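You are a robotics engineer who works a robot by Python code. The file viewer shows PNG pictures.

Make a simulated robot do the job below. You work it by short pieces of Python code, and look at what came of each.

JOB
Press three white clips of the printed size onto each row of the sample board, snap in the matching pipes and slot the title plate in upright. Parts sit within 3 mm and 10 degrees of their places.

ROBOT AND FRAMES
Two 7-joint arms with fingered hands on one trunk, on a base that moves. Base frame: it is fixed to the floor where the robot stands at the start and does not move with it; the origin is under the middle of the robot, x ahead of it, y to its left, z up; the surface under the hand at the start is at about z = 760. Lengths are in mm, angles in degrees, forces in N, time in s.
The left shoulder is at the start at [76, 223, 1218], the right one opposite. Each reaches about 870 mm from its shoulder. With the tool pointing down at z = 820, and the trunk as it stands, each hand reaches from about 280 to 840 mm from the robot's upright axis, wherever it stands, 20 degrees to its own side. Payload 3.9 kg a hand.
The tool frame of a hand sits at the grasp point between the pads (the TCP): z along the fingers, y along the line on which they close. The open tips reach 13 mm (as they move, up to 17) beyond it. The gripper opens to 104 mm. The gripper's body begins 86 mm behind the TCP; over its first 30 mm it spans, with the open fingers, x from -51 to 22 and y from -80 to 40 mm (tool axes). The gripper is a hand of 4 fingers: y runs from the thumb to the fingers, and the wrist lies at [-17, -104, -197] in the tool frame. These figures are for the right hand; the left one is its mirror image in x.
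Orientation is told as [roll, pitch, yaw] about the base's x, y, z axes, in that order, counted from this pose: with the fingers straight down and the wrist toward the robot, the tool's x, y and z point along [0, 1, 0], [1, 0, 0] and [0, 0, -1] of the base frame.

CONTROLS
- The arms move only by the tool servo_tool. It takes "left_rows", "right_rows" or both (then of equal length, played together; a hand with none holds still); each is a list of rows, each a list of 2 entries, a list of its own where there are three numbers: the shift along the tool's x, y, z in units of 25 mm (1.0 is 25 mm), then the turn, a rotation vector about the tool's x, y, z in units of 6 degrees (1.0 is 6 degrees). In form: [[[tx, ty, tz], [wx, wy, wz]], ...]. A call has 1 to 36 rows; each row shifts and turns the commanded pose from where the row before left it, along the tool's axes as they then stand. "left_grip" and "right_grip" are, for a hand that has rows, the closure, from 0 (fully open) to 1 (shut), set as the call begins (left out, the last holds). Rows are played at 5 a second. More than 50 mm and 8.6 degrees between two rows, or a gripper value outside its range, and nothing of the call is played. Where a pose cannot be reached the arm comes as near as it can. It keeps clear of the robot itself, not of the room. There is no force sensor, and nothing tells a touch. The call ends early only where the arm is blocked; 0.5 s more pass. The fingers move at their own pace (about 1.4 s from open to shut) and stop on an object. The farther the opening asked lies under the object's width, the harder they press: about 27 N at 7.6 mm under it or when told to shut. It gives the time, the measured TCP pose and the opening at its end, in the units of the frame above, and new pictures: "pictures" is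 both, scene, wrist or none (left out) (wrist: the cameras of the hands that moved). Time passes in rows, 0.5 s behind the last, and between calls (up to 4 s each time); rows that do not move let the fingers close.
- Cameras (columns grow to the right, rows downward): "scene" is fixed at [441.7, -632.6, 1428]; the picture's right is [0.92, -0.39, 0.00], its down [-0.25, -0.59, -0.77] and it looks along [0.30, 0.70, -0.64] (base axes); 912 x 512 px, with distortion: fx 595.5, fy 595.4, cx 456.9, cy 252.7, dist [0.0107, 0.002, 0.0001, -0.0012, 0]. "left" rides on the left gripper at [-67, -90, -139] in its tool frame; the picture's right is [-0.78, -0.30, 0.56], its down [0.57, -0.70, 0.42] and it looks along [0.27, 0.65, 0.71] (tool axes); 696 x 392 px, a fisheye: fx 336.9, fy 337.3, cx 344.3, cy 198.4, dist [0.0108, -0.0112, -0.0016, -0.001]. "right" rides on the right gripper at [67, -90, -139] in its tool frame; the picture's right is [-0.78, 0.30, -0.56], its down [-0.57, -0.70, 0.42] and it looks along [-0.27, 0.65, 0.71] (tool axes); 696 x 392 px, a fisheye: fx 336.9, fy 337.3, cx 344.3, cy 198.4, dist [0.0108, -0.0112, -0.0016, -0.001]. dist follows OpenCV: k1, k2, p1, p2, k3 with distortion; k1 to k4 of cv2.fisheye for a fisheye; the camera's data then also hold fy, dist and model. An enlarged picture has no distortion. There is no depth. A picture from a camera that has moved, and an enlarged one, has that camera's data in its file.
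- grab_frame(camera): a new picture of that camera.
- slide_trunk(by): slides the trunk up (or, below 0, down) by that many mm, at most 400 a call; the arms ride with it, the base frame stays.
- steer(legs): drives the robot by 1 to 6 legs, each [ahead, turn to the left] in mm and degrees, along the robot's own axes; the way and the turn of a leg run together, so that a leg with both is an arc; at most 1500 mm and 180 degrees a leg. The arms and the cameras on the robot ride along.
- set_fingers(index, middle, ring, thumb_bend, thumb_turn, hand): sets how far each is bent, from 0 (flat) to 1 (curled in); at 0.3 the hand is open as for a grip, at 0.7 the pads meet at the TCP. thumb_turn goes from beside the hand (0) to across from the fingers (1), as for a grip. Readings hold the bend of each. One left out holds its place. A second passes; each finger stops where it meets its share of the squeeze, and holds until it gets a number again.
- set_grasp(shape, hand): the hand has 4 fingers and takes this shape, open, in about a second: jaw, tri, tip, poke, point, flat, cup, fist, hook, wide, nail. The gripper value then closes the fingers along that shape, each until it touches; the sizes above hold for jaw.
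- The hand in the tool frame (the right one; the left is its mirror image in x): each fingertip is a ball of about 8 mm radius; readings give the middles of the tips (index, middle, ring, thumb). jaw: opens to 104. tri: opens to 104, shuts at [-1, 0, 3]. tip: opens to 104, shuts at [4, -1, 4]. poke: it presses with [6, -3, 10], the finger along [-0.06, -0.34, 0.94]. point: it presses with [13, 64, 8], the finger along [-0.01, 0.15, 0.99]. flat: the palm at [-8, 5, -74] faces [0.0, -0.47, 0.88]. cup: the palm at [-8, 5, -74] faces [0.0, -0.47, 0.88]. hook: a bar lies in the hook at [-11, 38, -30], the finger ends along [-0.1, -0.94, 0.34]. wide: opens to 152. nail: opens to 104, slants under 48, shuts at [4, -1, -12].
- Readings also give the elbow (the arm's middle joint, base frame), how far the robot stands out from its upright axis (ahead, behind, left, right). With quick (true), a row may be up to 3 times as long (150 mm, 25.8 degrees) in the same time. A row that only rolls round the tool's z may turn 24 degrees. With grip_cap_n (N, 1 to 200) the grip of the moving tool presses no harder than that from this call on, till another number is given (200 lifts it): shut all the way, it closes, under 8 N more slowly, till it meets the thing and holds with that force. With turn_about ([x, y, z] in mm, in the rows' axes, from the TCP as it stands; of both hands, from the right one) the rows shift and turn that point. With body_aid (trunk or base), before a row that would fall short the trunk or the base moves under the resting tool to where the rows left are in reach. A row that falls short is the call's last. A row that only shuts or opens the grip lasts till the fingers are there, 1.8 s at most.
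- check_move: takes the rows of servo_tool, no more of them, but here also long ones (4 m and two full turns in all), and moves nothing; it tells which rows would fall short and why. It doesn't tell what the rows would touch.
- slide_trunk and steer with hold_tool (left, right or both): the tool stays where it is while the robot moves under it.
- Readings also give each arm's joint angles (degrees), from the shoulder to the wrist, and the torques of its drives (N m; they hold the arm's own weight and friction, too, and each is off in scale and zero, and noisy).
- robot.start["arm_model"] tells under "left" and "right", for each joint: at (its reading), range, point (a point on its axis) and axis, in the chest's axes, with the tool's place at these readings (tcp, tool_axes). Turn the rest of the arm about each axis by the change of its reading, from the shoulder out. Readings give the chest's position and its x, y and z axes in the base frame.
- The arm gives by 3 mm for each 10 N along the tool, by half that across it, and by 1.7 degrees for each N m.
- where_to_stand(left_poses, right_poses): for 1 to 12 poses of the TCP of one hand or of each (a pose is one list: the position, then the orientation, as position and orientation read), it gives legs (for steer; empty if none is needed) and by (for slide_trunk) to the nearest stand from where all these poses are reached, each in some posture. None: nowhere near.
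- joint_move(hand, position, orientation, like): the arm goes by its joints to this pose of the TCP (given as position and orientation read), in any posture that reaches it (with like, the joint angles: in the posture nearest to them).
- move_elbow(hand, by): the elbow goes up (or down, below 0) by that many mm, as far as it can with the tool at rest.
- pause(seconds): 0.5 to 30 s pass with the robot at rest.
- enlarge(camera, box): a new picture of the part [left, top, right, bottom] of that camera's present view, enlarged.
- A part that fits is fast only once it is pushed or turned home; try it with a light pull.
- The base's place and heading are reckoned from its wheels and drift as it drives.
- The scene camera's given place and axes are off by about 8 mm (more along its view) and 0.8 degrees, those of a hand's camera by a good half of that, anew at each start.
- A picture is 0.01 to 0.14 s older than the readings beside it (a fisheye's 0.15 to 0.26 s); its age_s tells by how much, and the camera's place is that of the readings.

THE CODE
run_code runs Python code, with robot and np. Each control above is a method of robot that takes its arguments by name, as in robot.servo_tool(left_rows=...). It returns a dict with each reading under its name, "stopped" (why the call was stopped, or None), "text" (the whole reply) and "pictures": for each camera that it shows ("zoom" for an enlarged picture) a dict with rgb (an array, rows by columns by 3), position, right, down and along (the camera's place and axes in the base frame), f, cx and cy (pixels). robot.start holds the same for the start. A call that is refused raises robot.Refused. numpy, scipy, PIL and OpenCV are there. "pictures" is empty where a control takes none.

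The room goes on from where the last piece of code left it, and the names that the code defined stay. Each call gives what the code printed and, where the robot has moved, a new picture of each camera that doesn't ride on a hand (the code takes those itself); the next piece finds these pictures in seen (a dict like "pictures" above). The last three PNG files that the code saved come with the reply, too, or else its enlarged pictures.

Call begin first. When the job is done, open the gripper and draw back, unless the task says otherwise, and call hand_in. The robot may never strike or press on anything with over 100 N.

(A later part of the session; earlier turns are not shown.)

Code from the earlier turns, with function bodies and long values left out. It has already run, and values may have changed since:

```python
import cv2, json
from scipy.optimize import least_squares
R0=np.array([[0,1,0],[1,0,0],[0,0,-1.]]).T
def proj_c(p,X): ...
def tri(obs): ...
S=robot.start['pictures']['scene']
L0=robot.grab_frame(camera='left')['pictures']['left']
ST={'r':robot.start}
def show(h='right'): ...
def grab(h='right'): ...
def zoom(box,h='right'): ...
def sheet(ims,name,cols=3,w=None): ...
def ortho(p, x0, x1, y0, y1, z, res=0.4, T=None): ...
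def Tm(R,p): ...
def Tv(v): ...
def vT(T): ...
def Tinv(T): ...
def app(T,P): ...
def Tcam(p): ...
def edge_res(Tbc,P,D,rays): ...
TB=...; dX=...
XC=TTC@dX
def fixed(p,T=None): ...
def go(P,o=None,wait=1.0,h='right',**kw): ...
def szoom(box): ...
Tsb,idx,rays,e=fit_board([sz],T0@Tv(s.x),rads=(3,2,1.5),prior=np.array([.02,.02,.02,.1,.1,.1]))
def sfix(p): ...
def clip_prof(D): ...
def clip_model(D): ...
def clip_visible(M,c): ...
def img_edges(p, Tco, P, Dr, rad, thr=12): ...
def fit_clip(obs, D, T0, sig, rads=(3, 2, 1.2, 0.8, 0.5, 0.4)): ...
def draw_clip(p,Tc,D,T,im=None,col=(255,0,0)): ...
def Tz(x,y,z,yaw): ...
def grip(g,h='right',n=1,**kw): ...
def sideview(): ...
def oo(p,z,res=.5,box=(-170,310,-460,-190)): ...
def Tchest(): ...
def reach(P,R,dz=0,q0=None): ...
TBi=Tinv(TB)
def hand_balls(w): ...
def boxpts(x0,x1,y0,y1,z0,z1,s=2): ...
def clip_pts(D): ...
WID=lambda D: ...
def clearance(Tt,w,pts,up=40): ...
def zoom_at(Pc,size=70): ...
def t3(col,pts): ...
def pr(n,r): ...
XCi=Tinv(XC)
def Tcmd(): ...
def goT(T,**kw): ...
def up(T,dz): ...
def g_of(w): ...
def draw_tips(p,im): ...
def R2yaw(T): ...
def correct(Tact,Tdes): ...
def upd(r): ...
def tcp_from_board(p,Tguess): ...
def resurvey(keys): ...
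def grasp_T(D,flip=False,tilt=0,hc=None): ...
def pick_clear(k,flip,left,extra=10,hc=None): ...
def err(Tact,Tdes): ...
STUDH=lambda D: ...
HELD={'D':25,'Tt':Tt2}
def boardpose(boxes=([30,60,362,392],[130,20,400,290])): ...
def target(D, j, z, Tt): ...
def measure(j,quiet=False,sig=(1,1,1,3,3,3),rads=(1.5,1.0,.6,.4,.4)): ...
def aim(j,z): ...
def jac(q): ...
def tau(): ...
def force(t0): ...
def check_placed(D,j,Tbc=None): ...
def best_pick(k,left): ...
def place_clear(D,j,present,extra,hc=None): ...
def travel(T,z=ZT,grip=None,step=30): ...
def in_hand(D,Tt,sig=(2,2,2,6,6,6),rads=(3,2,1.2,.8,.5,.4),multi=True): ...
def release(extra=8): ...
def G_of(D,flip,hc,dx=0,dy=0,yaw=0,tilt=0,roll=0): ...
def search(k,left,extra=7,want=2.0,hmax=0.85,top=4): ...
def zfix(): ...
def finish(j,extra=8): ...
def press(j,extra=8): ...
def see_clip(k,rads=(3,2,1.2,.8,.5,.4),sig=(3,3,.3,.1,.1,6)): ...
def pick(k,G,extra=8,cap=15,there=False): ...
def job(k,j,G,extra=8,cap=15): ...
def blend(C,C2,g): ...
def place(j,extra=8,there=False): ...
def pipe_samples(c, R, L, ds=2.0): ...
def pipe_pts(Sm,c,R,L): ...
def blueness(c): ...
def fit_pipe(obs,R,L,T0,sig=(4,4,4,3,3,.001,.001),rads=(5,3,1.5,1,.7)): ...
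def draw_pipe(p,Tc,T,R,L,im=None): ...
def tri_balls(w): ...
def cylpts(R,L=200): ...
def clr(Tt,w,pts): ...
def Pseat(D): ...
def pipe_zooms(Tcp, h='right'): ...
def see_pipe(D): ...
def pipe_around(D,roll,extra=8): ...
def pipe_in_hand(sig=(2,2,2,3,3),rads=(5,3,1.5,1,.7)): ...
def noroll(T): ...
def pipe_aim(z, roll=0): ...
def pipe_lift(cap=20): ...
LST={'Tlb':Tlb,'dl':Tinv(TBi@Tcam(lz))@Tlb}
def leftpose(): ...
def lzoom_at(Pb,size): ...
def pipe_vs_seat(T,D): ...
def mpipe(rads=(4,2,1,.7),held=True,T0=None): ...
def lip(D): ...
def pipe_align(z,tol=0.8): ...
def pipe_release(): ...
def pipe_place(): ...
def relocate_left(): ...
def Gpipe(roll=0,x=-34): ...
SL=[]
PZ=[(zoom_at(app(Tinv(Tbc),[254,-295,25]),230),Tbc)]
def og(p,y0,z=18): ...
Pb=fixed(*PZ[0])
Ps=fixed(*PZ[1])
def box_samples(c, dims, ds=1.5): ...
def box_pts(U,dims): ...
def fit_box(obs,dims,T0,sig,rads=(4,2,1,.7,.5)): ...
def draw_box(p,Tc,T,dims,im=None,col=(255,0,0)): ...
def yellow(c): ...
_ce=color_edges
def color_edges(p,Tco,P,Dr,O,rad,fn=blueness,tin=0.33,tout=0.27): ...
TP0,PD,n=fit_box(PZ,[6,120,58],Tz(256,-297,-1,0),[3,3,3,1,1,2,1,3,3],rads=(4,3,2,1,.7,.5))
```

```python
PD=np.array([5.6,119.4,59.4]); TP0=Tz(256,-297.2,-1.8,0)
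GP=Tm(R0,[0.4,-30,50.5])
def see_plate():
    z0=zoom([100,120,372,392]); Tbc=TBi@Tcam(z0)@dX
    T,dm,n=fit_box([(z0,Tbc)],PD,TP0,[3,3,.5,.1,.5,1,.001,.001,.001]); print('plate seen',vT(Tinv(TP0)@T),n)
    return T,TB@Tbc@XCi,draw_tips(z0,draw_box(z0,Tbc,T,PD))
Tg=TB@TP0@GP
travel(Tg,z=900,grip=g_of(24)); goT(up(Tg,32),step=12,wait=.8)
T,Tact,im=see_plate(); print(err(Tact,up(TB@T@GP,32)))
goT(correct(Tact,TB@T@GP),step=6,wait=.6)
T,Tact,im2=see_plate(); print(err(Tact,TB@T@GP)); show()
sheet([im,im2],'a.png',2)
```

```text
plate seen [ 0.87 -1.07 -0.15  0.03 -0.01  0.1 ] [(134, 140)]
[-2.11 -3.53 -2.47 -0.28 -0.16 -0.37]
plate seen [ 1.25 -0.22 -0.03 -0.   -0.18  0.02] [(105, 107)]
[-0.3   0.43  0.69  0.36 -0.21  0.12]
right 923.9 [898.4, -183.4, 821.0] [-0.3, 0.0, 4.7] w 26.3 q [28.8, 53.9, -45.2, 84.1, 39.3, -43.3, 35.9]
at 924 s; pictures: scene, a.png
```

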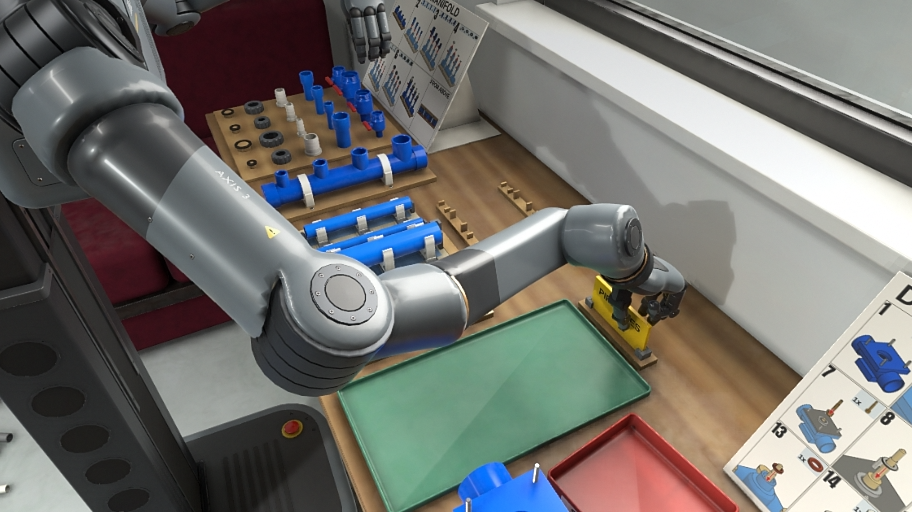

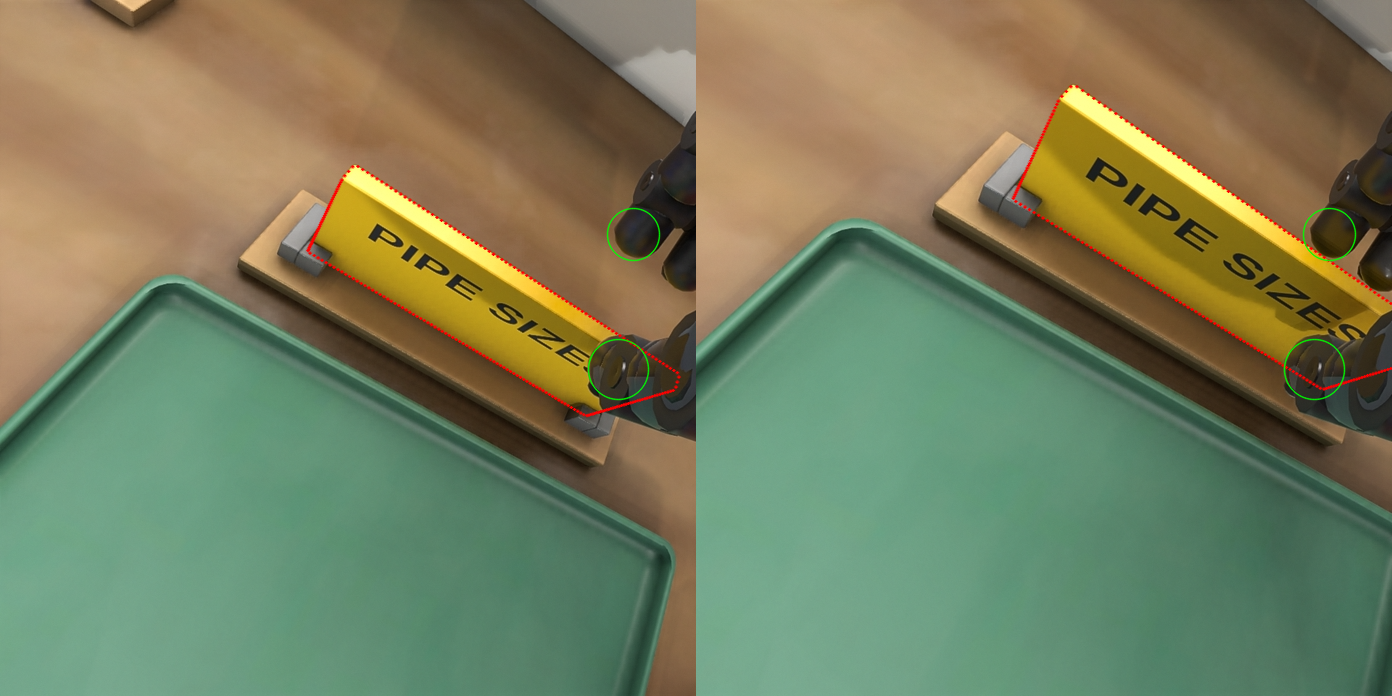

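```python
HELD.clear(); HELD['Tt']=Tinv(Tact)@TB@T
t0=tau()
grip(g_of(11)); grip(1.0,grip_cap_n=14); upd(robot.pause(seconds=.5)); print(ST['r']['right_fingertips'],ST['r']['right_gripper_width'],force(t0))
def plate_in_hand(sig=(2,2,2,3,3,3),rads=(4,2,1,.7,.5)):
    z0=zoom([110,130,362,382]); T,dm,n=fit_box([(z0,XC)],PD,HELD['Tt'],list(sig)+[.001]*3,rads); print('in hand',vT(Tinv(HELD['Tt'])@T),n); HELD['Tt']=T
    return draw_tips(z0,draw_box(z0,XC,T,PD))
goT(up(Tcmd(),8),step=2,wait=.5); print(force(t0)); im=plate_in_hand()
if force(t0)[2]>-8:
    goT(up(Tcmd(),16),step=3,wait=0); goT(up(Tcmd(),40),step=10,wait=.6); print(force(t0))
im2=plate_in_hand(); show(); print(ST['r']['right_fingertips']); sheet([im,im2],'a.png',2)
```

```text
[[7.4, 9.0, 4.0], [-11.8, 9.0, 3.0], [-30.3, -6.7, -60.0], [0.1, -9.6, 2.6]] 0.9 [-1.3   0.19  1.14]
[-2.2   0.27  1.36]
in hand [-0.13 -0.69 -1.21 -0.88  2.76 -0.58] [(168, 176)]
[-0.64  1.2  -0.81]
in hand [ 0.95 -0.33 -1.51  0.92 -4.97 -0.9 ] [(158, 165)]
right 931.9 [897.8, -182.4, 885.7] [-0.3, 0.0, 4.7] w 0.3 q [30.7, 60.2, -42.8, 92.7, 44.1, -49.7, 36.7]
[[6.8, 8.1, 3.7], [-11.8, 9.0, 3.0], [-30.2, -4.1, -64.6], [0.1, -9.6, 2.6]]
at 932 s; pictures: scene, a.png
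```

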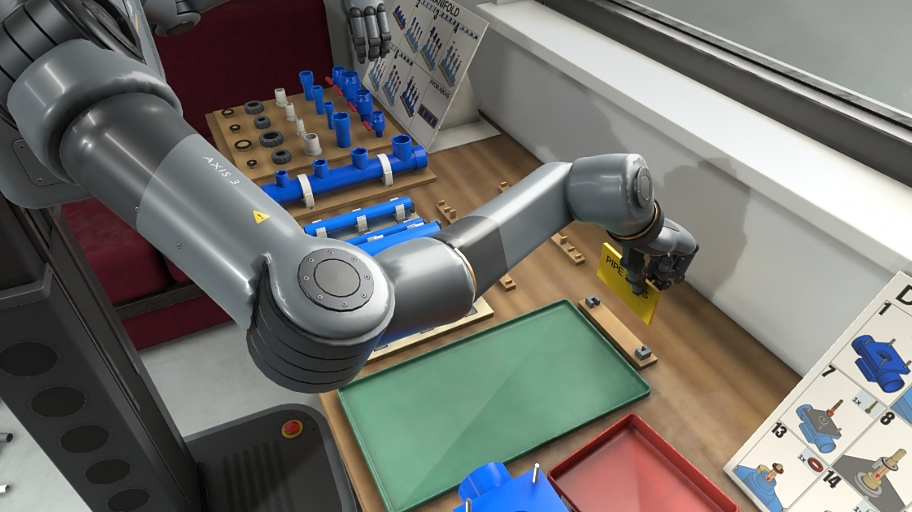

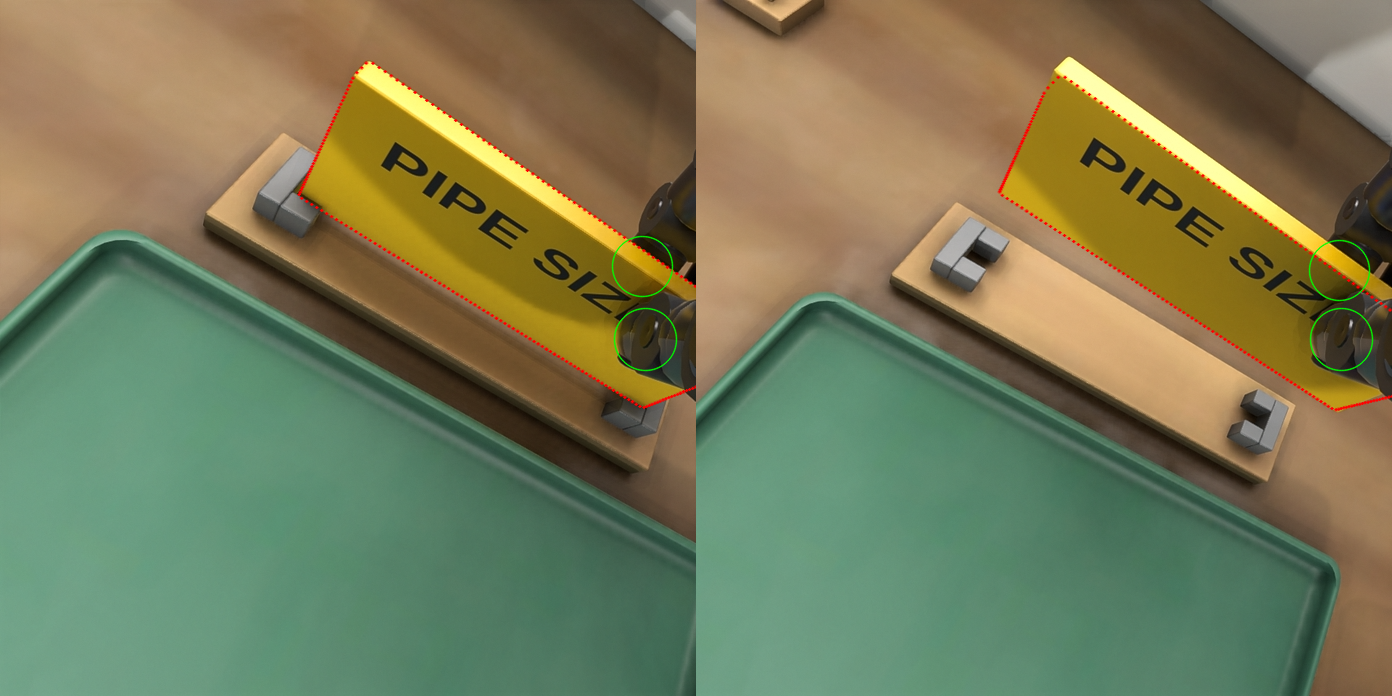

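```python
def yellow(c):
    s=np.maximum(c.sum(-1),1); return np.clip(np.minimum((c[...,1]-.6*c[...,0]-.4*c[...,2])/s,.4*(c[...,0]-c[...,2])/s),0.0,0.06)
def color_edges(p,Tco,P,Dr,O,rad,fn=blueness,tin=0.33,tout=0.27):
    if fn is yellow: tin,tout=0.04,0.032
    return _ce(p,Tco,P,Dr,O,rad,fn,tin,tout)
HELD['Tt']=Tinv(GP)
im=plate_in_hand(); print(vT(GP@HELD['Tt']))
go([785,430,965],[0,0,-95],h='left'); show('left'); relocate_left()
lf=grab('left'); print(LST['Tlb'][:3,3], proj_c(L0,app(Tinv(LST['Tlb']),[[120,53,18],[120,-68,18],[120,53,90]])))
sheet([im,lf],'a.png',2)
```

```text
in hand [ 0.07 -0.22 -0.9  -1.1   2.99 -2.08] [(185, 186)]
[ 0.07 -0.22 -0.9  -1.1   2.99 -2.08]
left 934.2 [785.0, 428.7, 965.8] [0.1, 0.0, -95.1] w 31.9 q [31.4, 48.9, -12.1, 89.2, 91.7, -99.1, -69.4]
left cam 203 0.07704452019308139 [ 1.25 -0.17 -0.63 -0.03 -0.1  -0.16]
[149.05 385.5  327.39] [[381.62 136.38]
 [343.14 102.49]
 [352.66 103.35]]
at 934 s; pictures: scene, a.png
```

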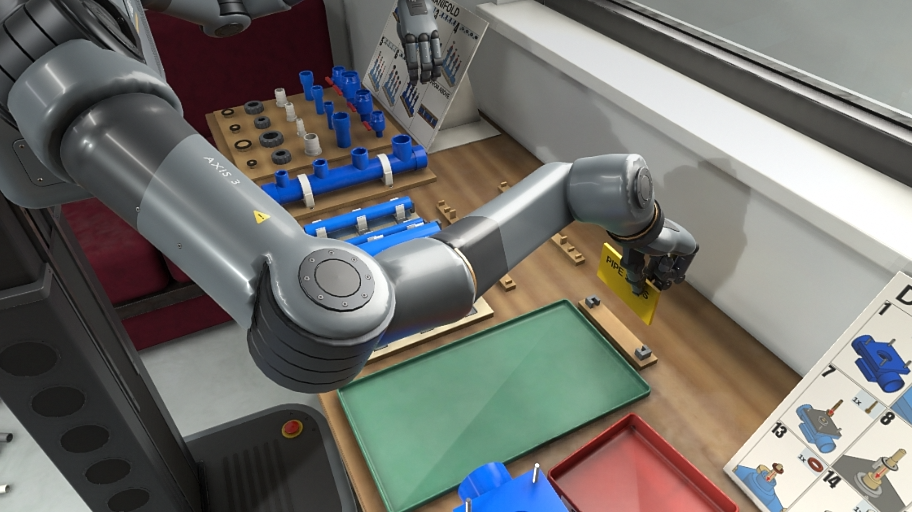

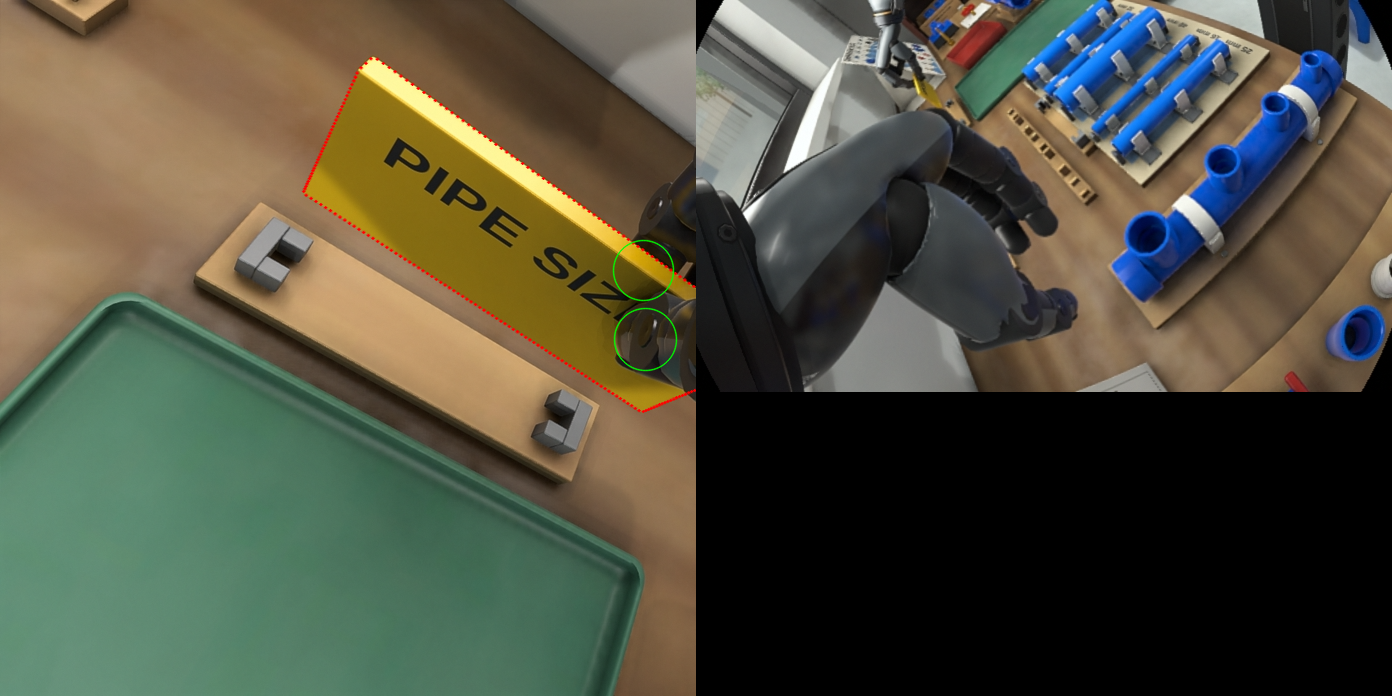

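```python
SLOT=Tz(120.0,-7.62,0,0)
def brk_pts():
    P=[]
    for s in (1,-1):
        for (x0,x1,y0,y1) in ((-8.85,8.85,60.42,66.6),(-8.85,-3.6,51.9,60.42),(3.6,8.85,51.9,60.42)):
            c=[(x0,y0),(x1,y0),(x1,y1),(x0,y1),(x0,y0)]
            for a_,b_ in zip(c[:-1],c[1:]):
                for f in np.linspace(0,1,7): P.append([a_[0]+f*(b_[0]-a_[0]),s*(a_[1]+f*(b_[1]-a_[1])),18])
    return app(SLOT,P)
def draw_pts(p,Tc,P,im,col=(0,255,255)):
    for u,v in proj_c(p,app(Tinv(Tc),P)):
        if abs(u)<3000 and abs(v)<3000: cv2.circle(im,(int(u*8),int(v*8)),7,col,-1,cv2.LINE_AA,3)
    return im
def plate_aim(z,d=(0,0,0,0,0,0)): return TB@up(SLOT,z)@Tv(np.array(d,float))@Tinv(HELD['Tt'])
def szoom_at(Pb,w,h):
    u,v=proj_c(S,app(Tinv(Tsb),Pb))[0]; return szoom([u-w/2,v-h/2,u+w/2,v+h/2])
def mplate(rads=(3,1.5,1,.7,.5),held=True,T0=None,free=False):
    global PD
    Tbc,nb,e,ps=boardpose(([0,150,242,392],[0,0,300,300],[180,220,352,392])); Tlb,lz=leftpose()
    if T0 is None: T0=Tbc@XCi@HELD['Tt']
    Tcp=Tinv(Tbc)@T0
    obs=[(zoom_at(app(Tcp,[0,52,20]),110),Tbc),(zoom_at(app(Tcp,[0,-35,10]),110),Tbc),(lzoom_at(app(T0,[0,0,18]),75),Tlb),(szoom_at(app(T0,[0,0,20]),130,90),Tsb)]
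    T,dm,n=fit_box(obs,PD,T0,[2,2,2,2,2,2]+([.3,.5,1] if free else [.001]*3),rads)
    if free: PD=dm; print('dims',dm)
    sl=vT(Tinv(T0)@T); Tact=TB@Tbc@XCi
    if held: HELD['Tt']=Tinv(Tbc@XCi)@T
    Ts=Tinv(SLOT)@T; d=np.array([app(Ts,[0,y,0])-[0,y,0] for y in (60,-60)])
    HELD.update(Tact=Tact,d=d,T=T,obs=obs,ims=[draw_pts(z,Tc,brk_pts(),draw_box(z,Tc,T,PD)) for z,Tc in obs])
    print('left',d[0],'right',d[1],'rot',vT(Ts)[3:],'| slip',sl,[a_ for a_,_ in n],'b',nb,LST['n']); return d
travel(plate_aim(0),z=888,step=20); goT(plate_aim(30),step=8,wait=.8); mplate(free=True); show()
sheet(HELD['ims'],'a.png',2)
```

```text
dims [  5.7  119.16  59.3 ]
left [-1.35  3.7  35.34] right [ 1.77  3.78 31.97] rot [1.6  0.47 1.5 ] | slip [-1.35  0.91  1.    1.43  0.37  1.04] [92, 54, 168, 126] b 396 182
right 940.8 [737.9, 97.2, 856.1] [1.3, -3.1, 7.3] w 0.2 q [23.7, 38.4, -61.1, 115.9, 2.0, -72.9, 69.4]
at 941 s; pictures: scene, a.png
```

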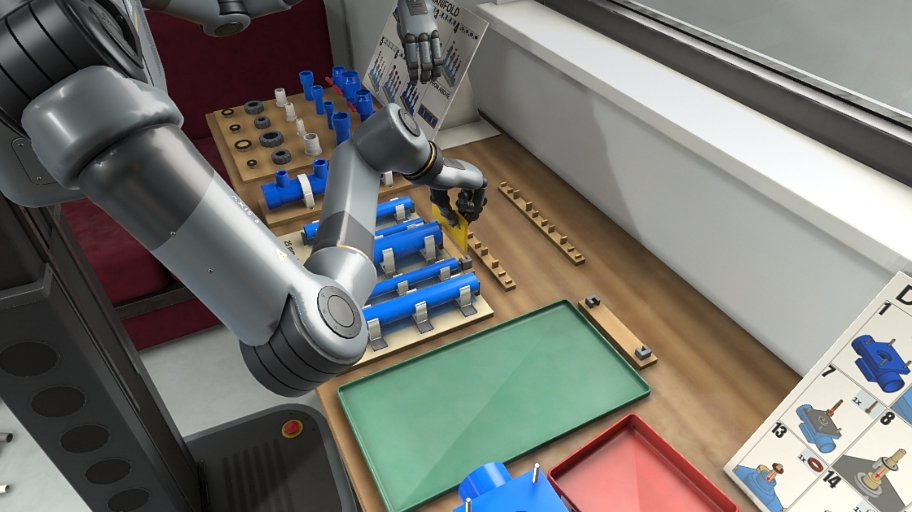

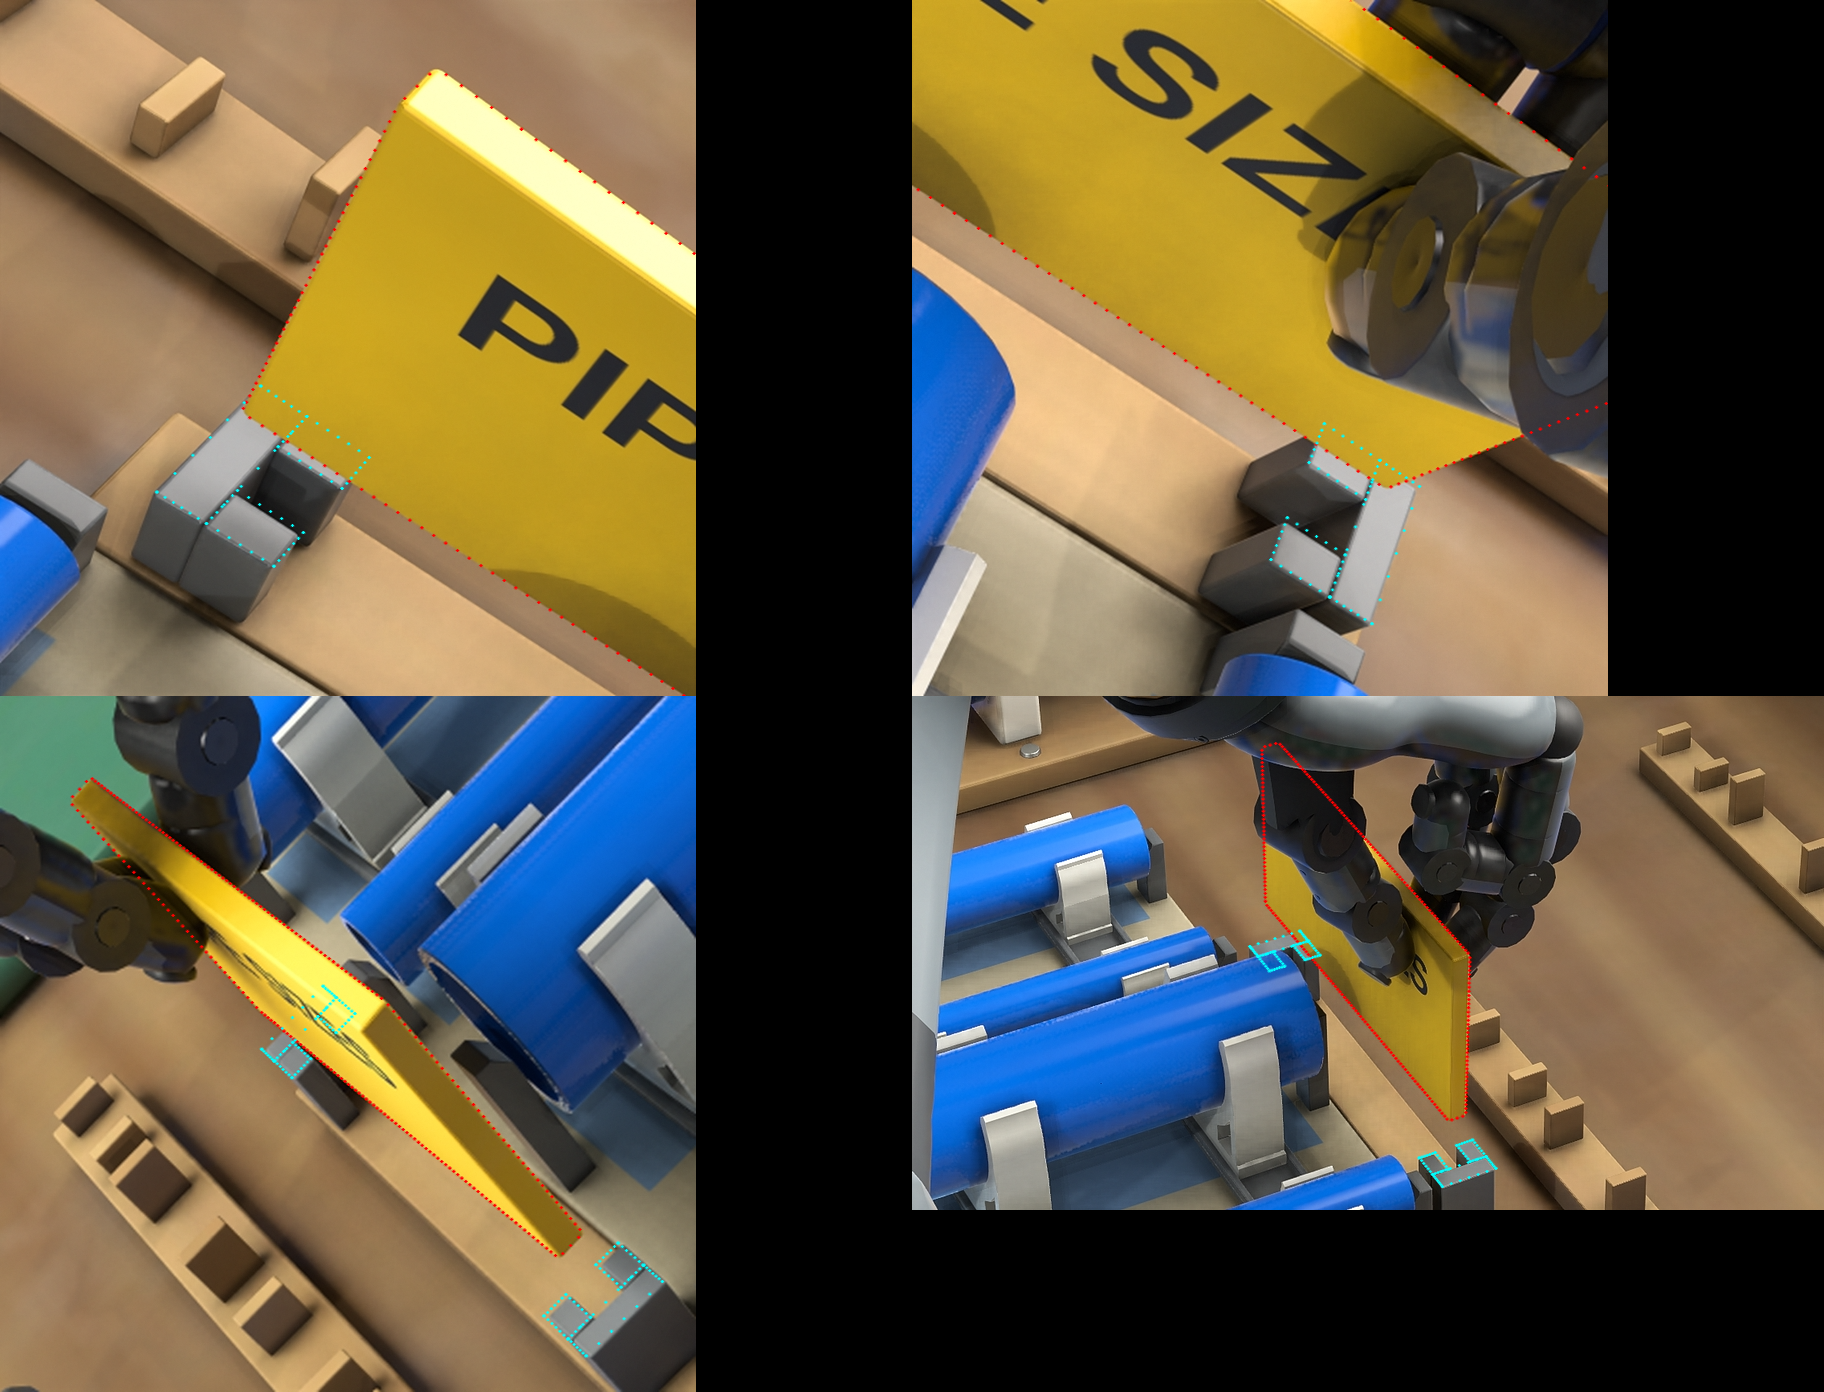

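```python
goT(correct(HELD['Tact'],plate_aim(24)),step=4,wait=.6); d=mplate()
for it in range(12):
    goT(blend(Tcmd(),correct(HELD['Tact'],plate_aim(20.5)),1 if it==0 else .6),step=3,wait=.6); d=mplate()
    if abs(d[:,:2]).max()<0.4 and abs(d[0,2]-d[1,2])<1.2: print('aligned'); break
sheet(HELD['ims'],'a.png',2)
```

```text
left [ 1.91 -2.31 21.83] right [-0.86 -2.18 26.59] rot [-2.28 -0.33 -1.32] | slip [ 0.74 -1.58 -0.58 -2.13 -0.36 -0.99] [77, 46, 156, 112] b 393 174
left [-0.44 -0.35 20.04] right [-0.1  -0.35 20.11] rot [-0.03  0.19  0.16] | slip [ 0.03  0.06 -0.09  0.03  0.02 -0.01] [74, 41, 159, 95] b 361 143
left [-1.15  0.29 19.78] right [-0.8   0.29 19.82] rot [-0.02  0.19  0.17] | slip [-0.02  0.02 -0.01  0.03 -0.    0.01] [74, 38, 158, 97] b 377 156
left [-1.55  1.5  23.8 ] right [ 1.43  1.61 19.58] rot [ 2.03 -0.68  1.41] | slip [-0.65  1.2   0.89  1.61 -0.64  1.75] [63, 43, 163, 98] b 351 139
left [-1.5   0.42 21.98] right [ 0.43  0.45 20.39] rot [ 0.76 -0.38  0.92] | slip [-0.04  0.02  0.06  0.09 -0.03 -0.02] [72, 45, 169, 104] b 388 151
left [-0.4   0.81 21.22] right [ 0.49  0.81 20.57] rot [ 0.31 -0.15  0.43] | slip [-0.02 -0.02  0.09 -0.05 -0.01  0.  ] [75, 42, 151, 109] b 379 150
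left [ 0.11 -0.15 20.79] right [-0.05 -0.15 20.13] rot [ 0.32 -0.15 -0.08] | slip [ 0.02  0.03 -0.05  0.04 -0.02  0.01] [77, 42, 163, 107] b 384 156
aligned
at 949 s; pictures: scene, a.png
```

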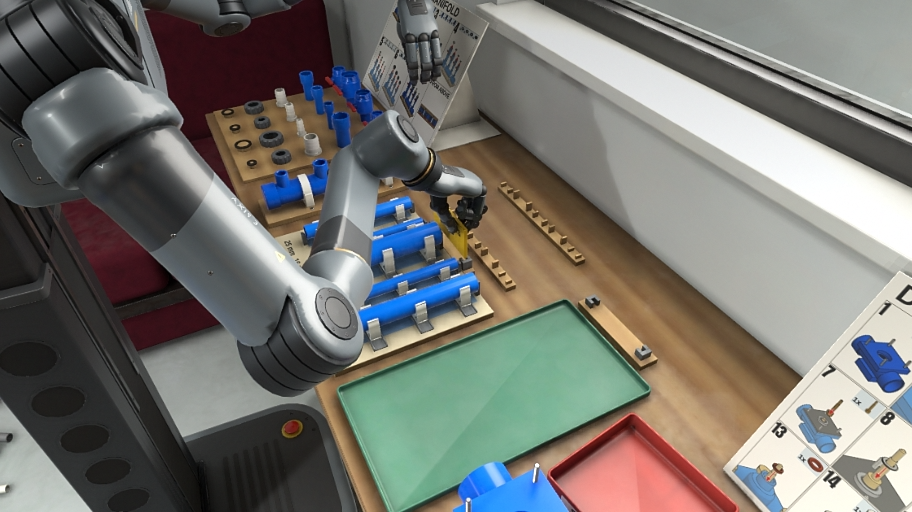

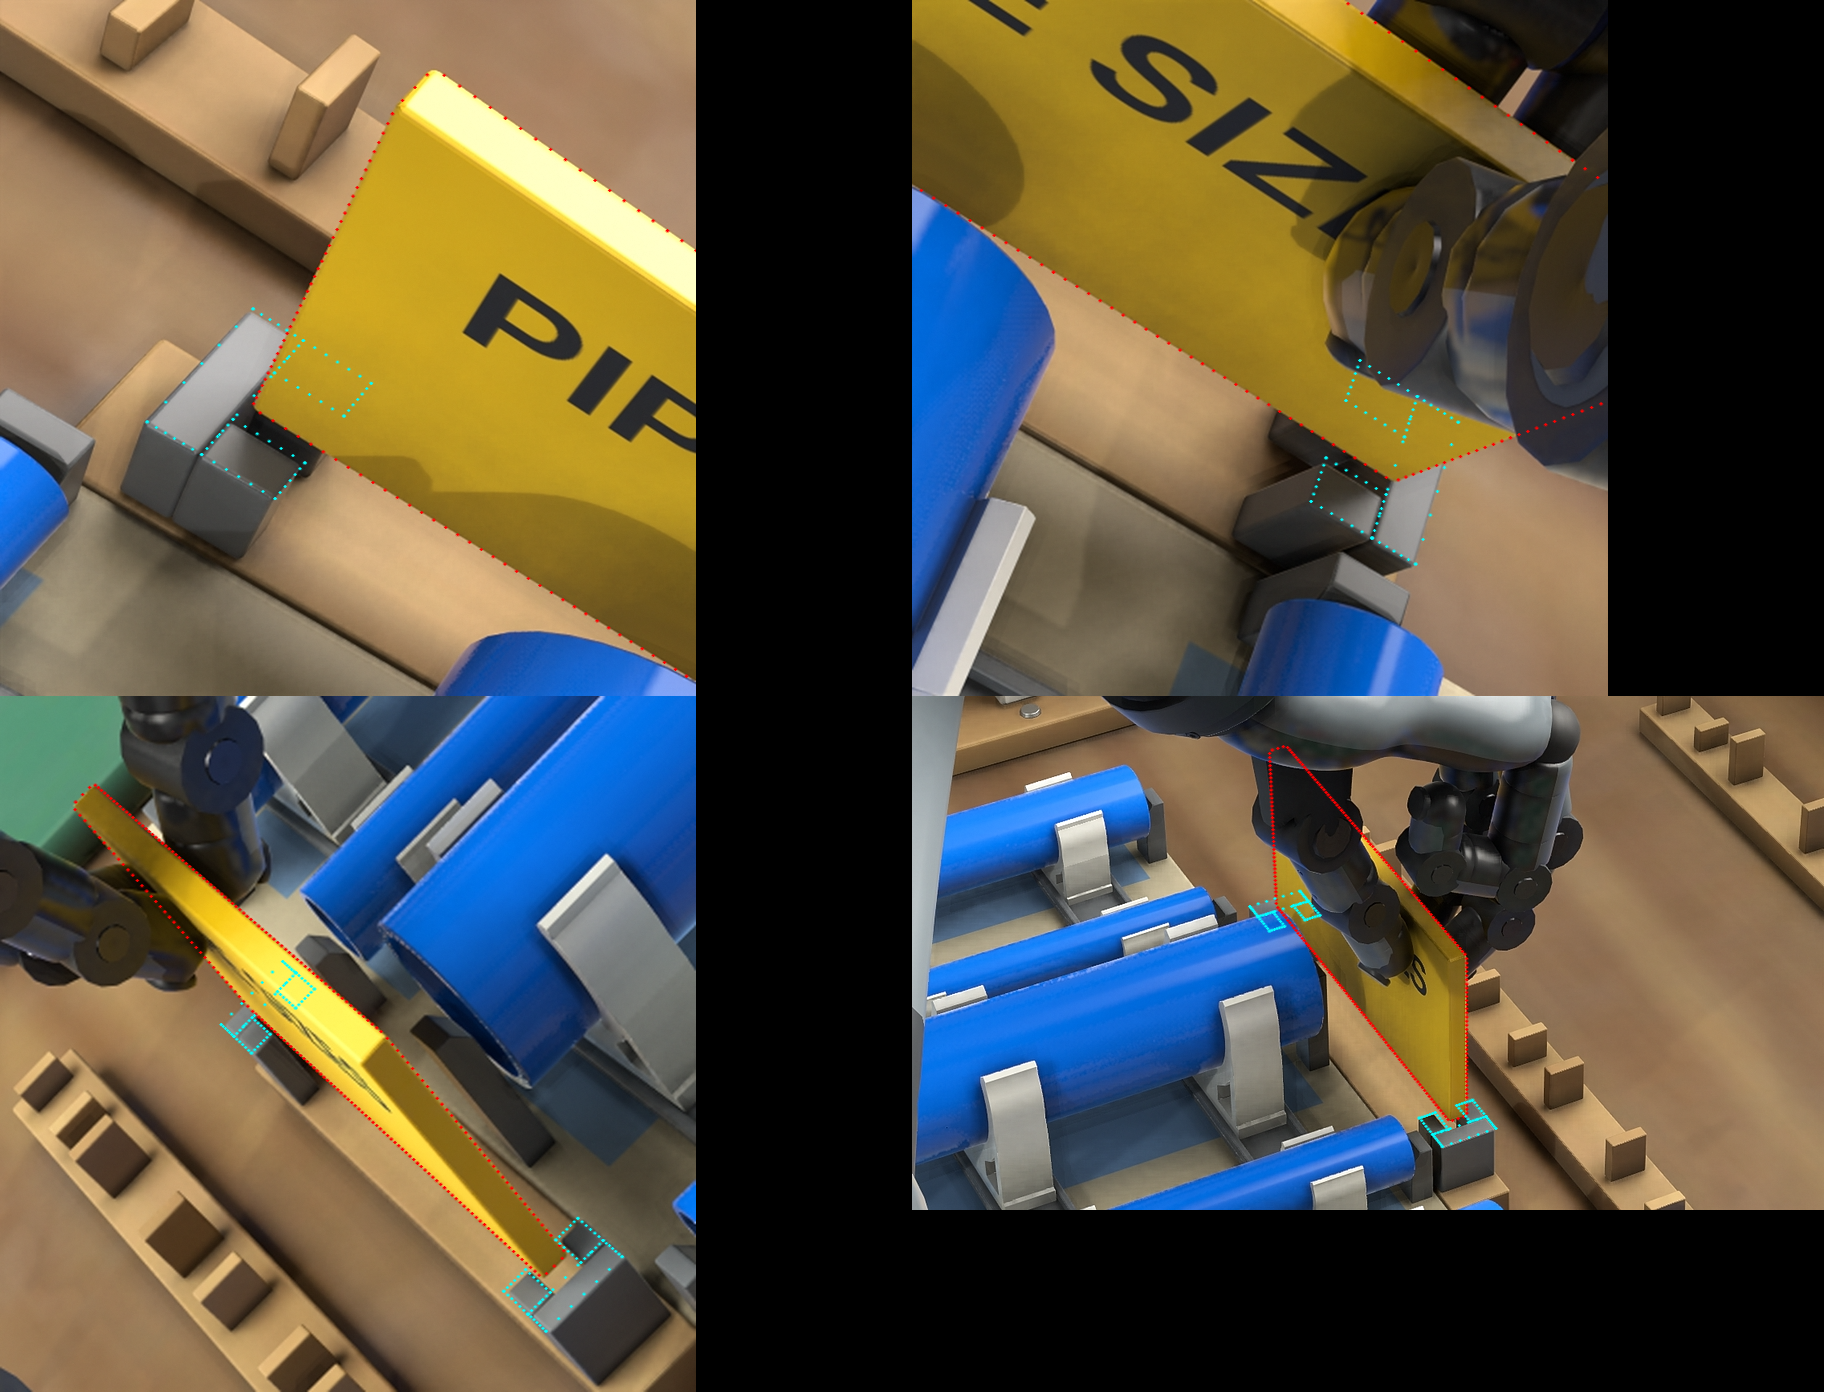

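```python
t0=tau(); HELD['t0']=t0
goT(up(Tcmd(),-4),step=2,wait=.6); d=mplate(); print(force(t0))
sheet(HELD['ims'],'a.png',2)
```

```text
left [ 0.68  0.01 18.23] right [ 0.56  0.01 17.9 ] rot [ 0.16 -0.59 -0.05] | slip [ 0.28 -0.19  0.09 -0.19 -0.41  0.01] [63, 40, 173, 101] b 379 165
[0.68 0.75 2.15]
at 951 s; pictures: scene, a.png
```

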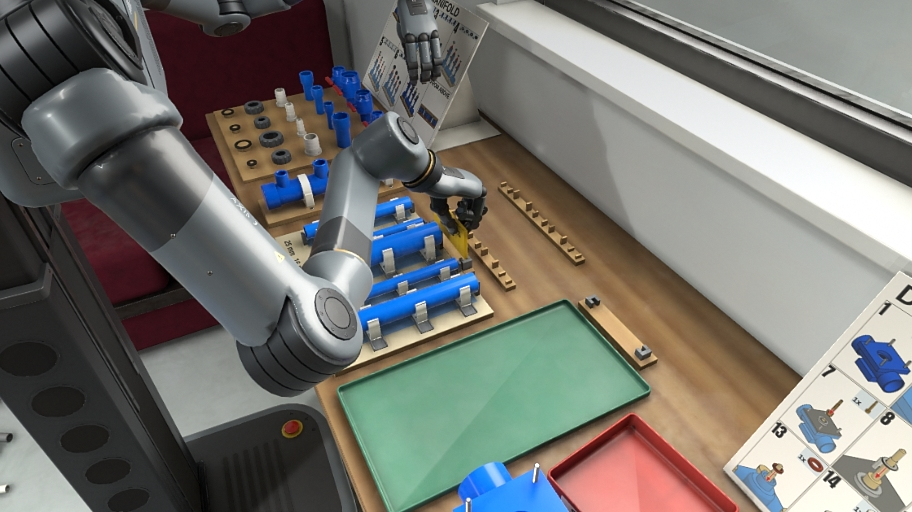

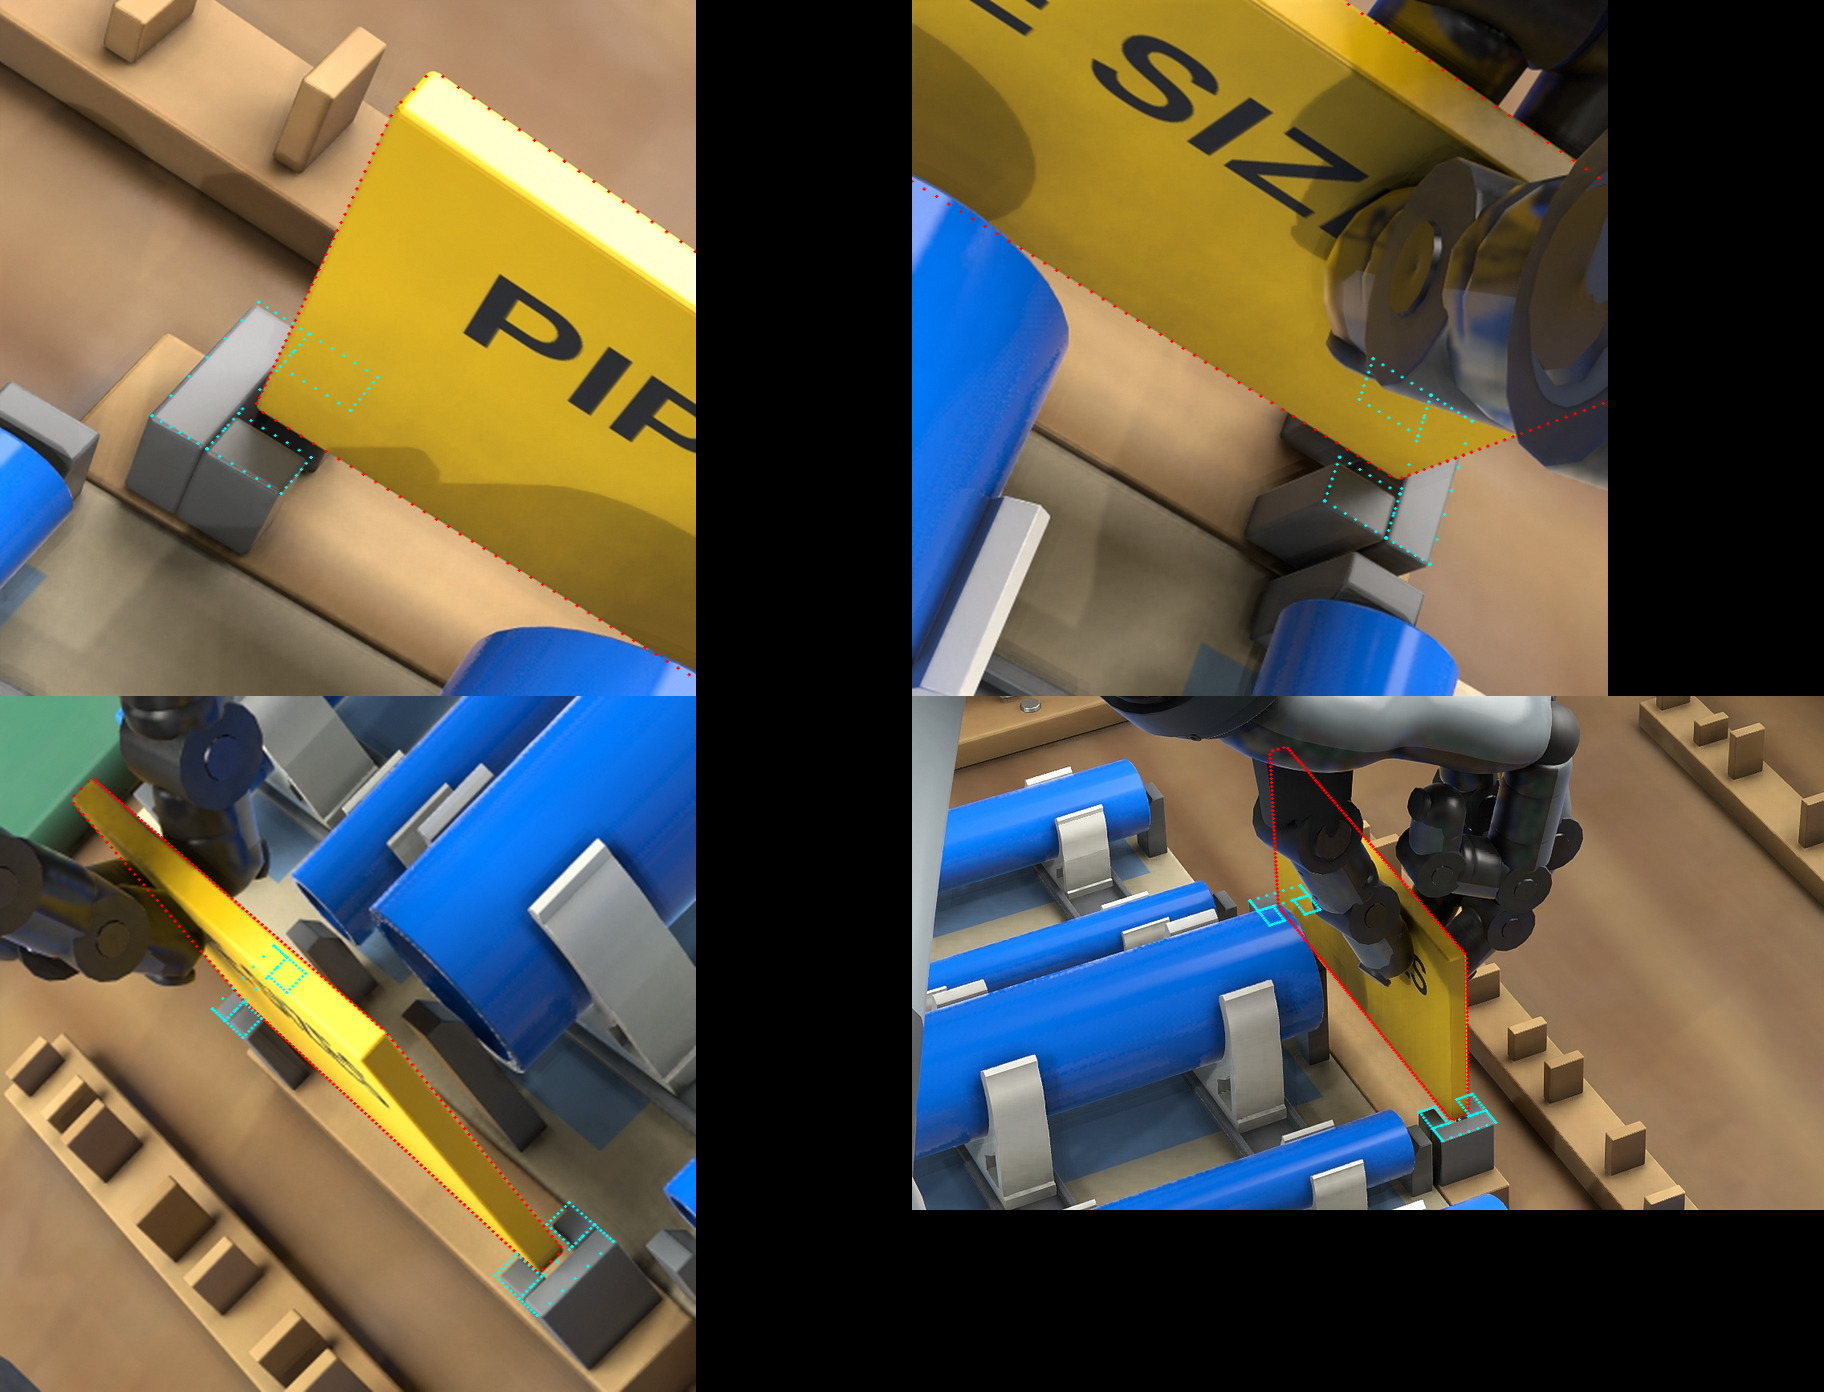

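```python
def nudge(dx,dy,dz,wait=.6,step=2):
    C=Tcmd(); C[:3,3]+=TB[:3,:3]@np.array([dx,dy,dz],float); goT(C,step=step,wait=wait)
nudge(-1.0,0,0.3); d=mplate(); print(force(t0))
if d[:,2].min()>17.3 and d[:,0].mean()>0.1: nudge(-.7,0,0); d=mplate(); print(force(t0))
sheet(HELD['ims'],'a.png',2)
```

```text
left [ 1.02  0.29 18.26] right [ 0.3   0.29 17.85] rot [ 0.19 -1.46 -0.34] | slip [ 0.96  0.24  0.1   0.07 -0.83 -0.3 ] [71, 40, 158, 100] b 387 147
[ 0.3  -0.41  0.99]
left [ 1.3   1.44 18.53] right [-0.54  1.48 16.16] rot [ 1.13 -0.81 -0.88] | slip [-0.29  0.64  0.31  0.86  0.58 -0.54] [76, 36, 155, 97] b 388 138
[0.22 0.1  0.15]
at 953 s; pictures: scene, a.png
```

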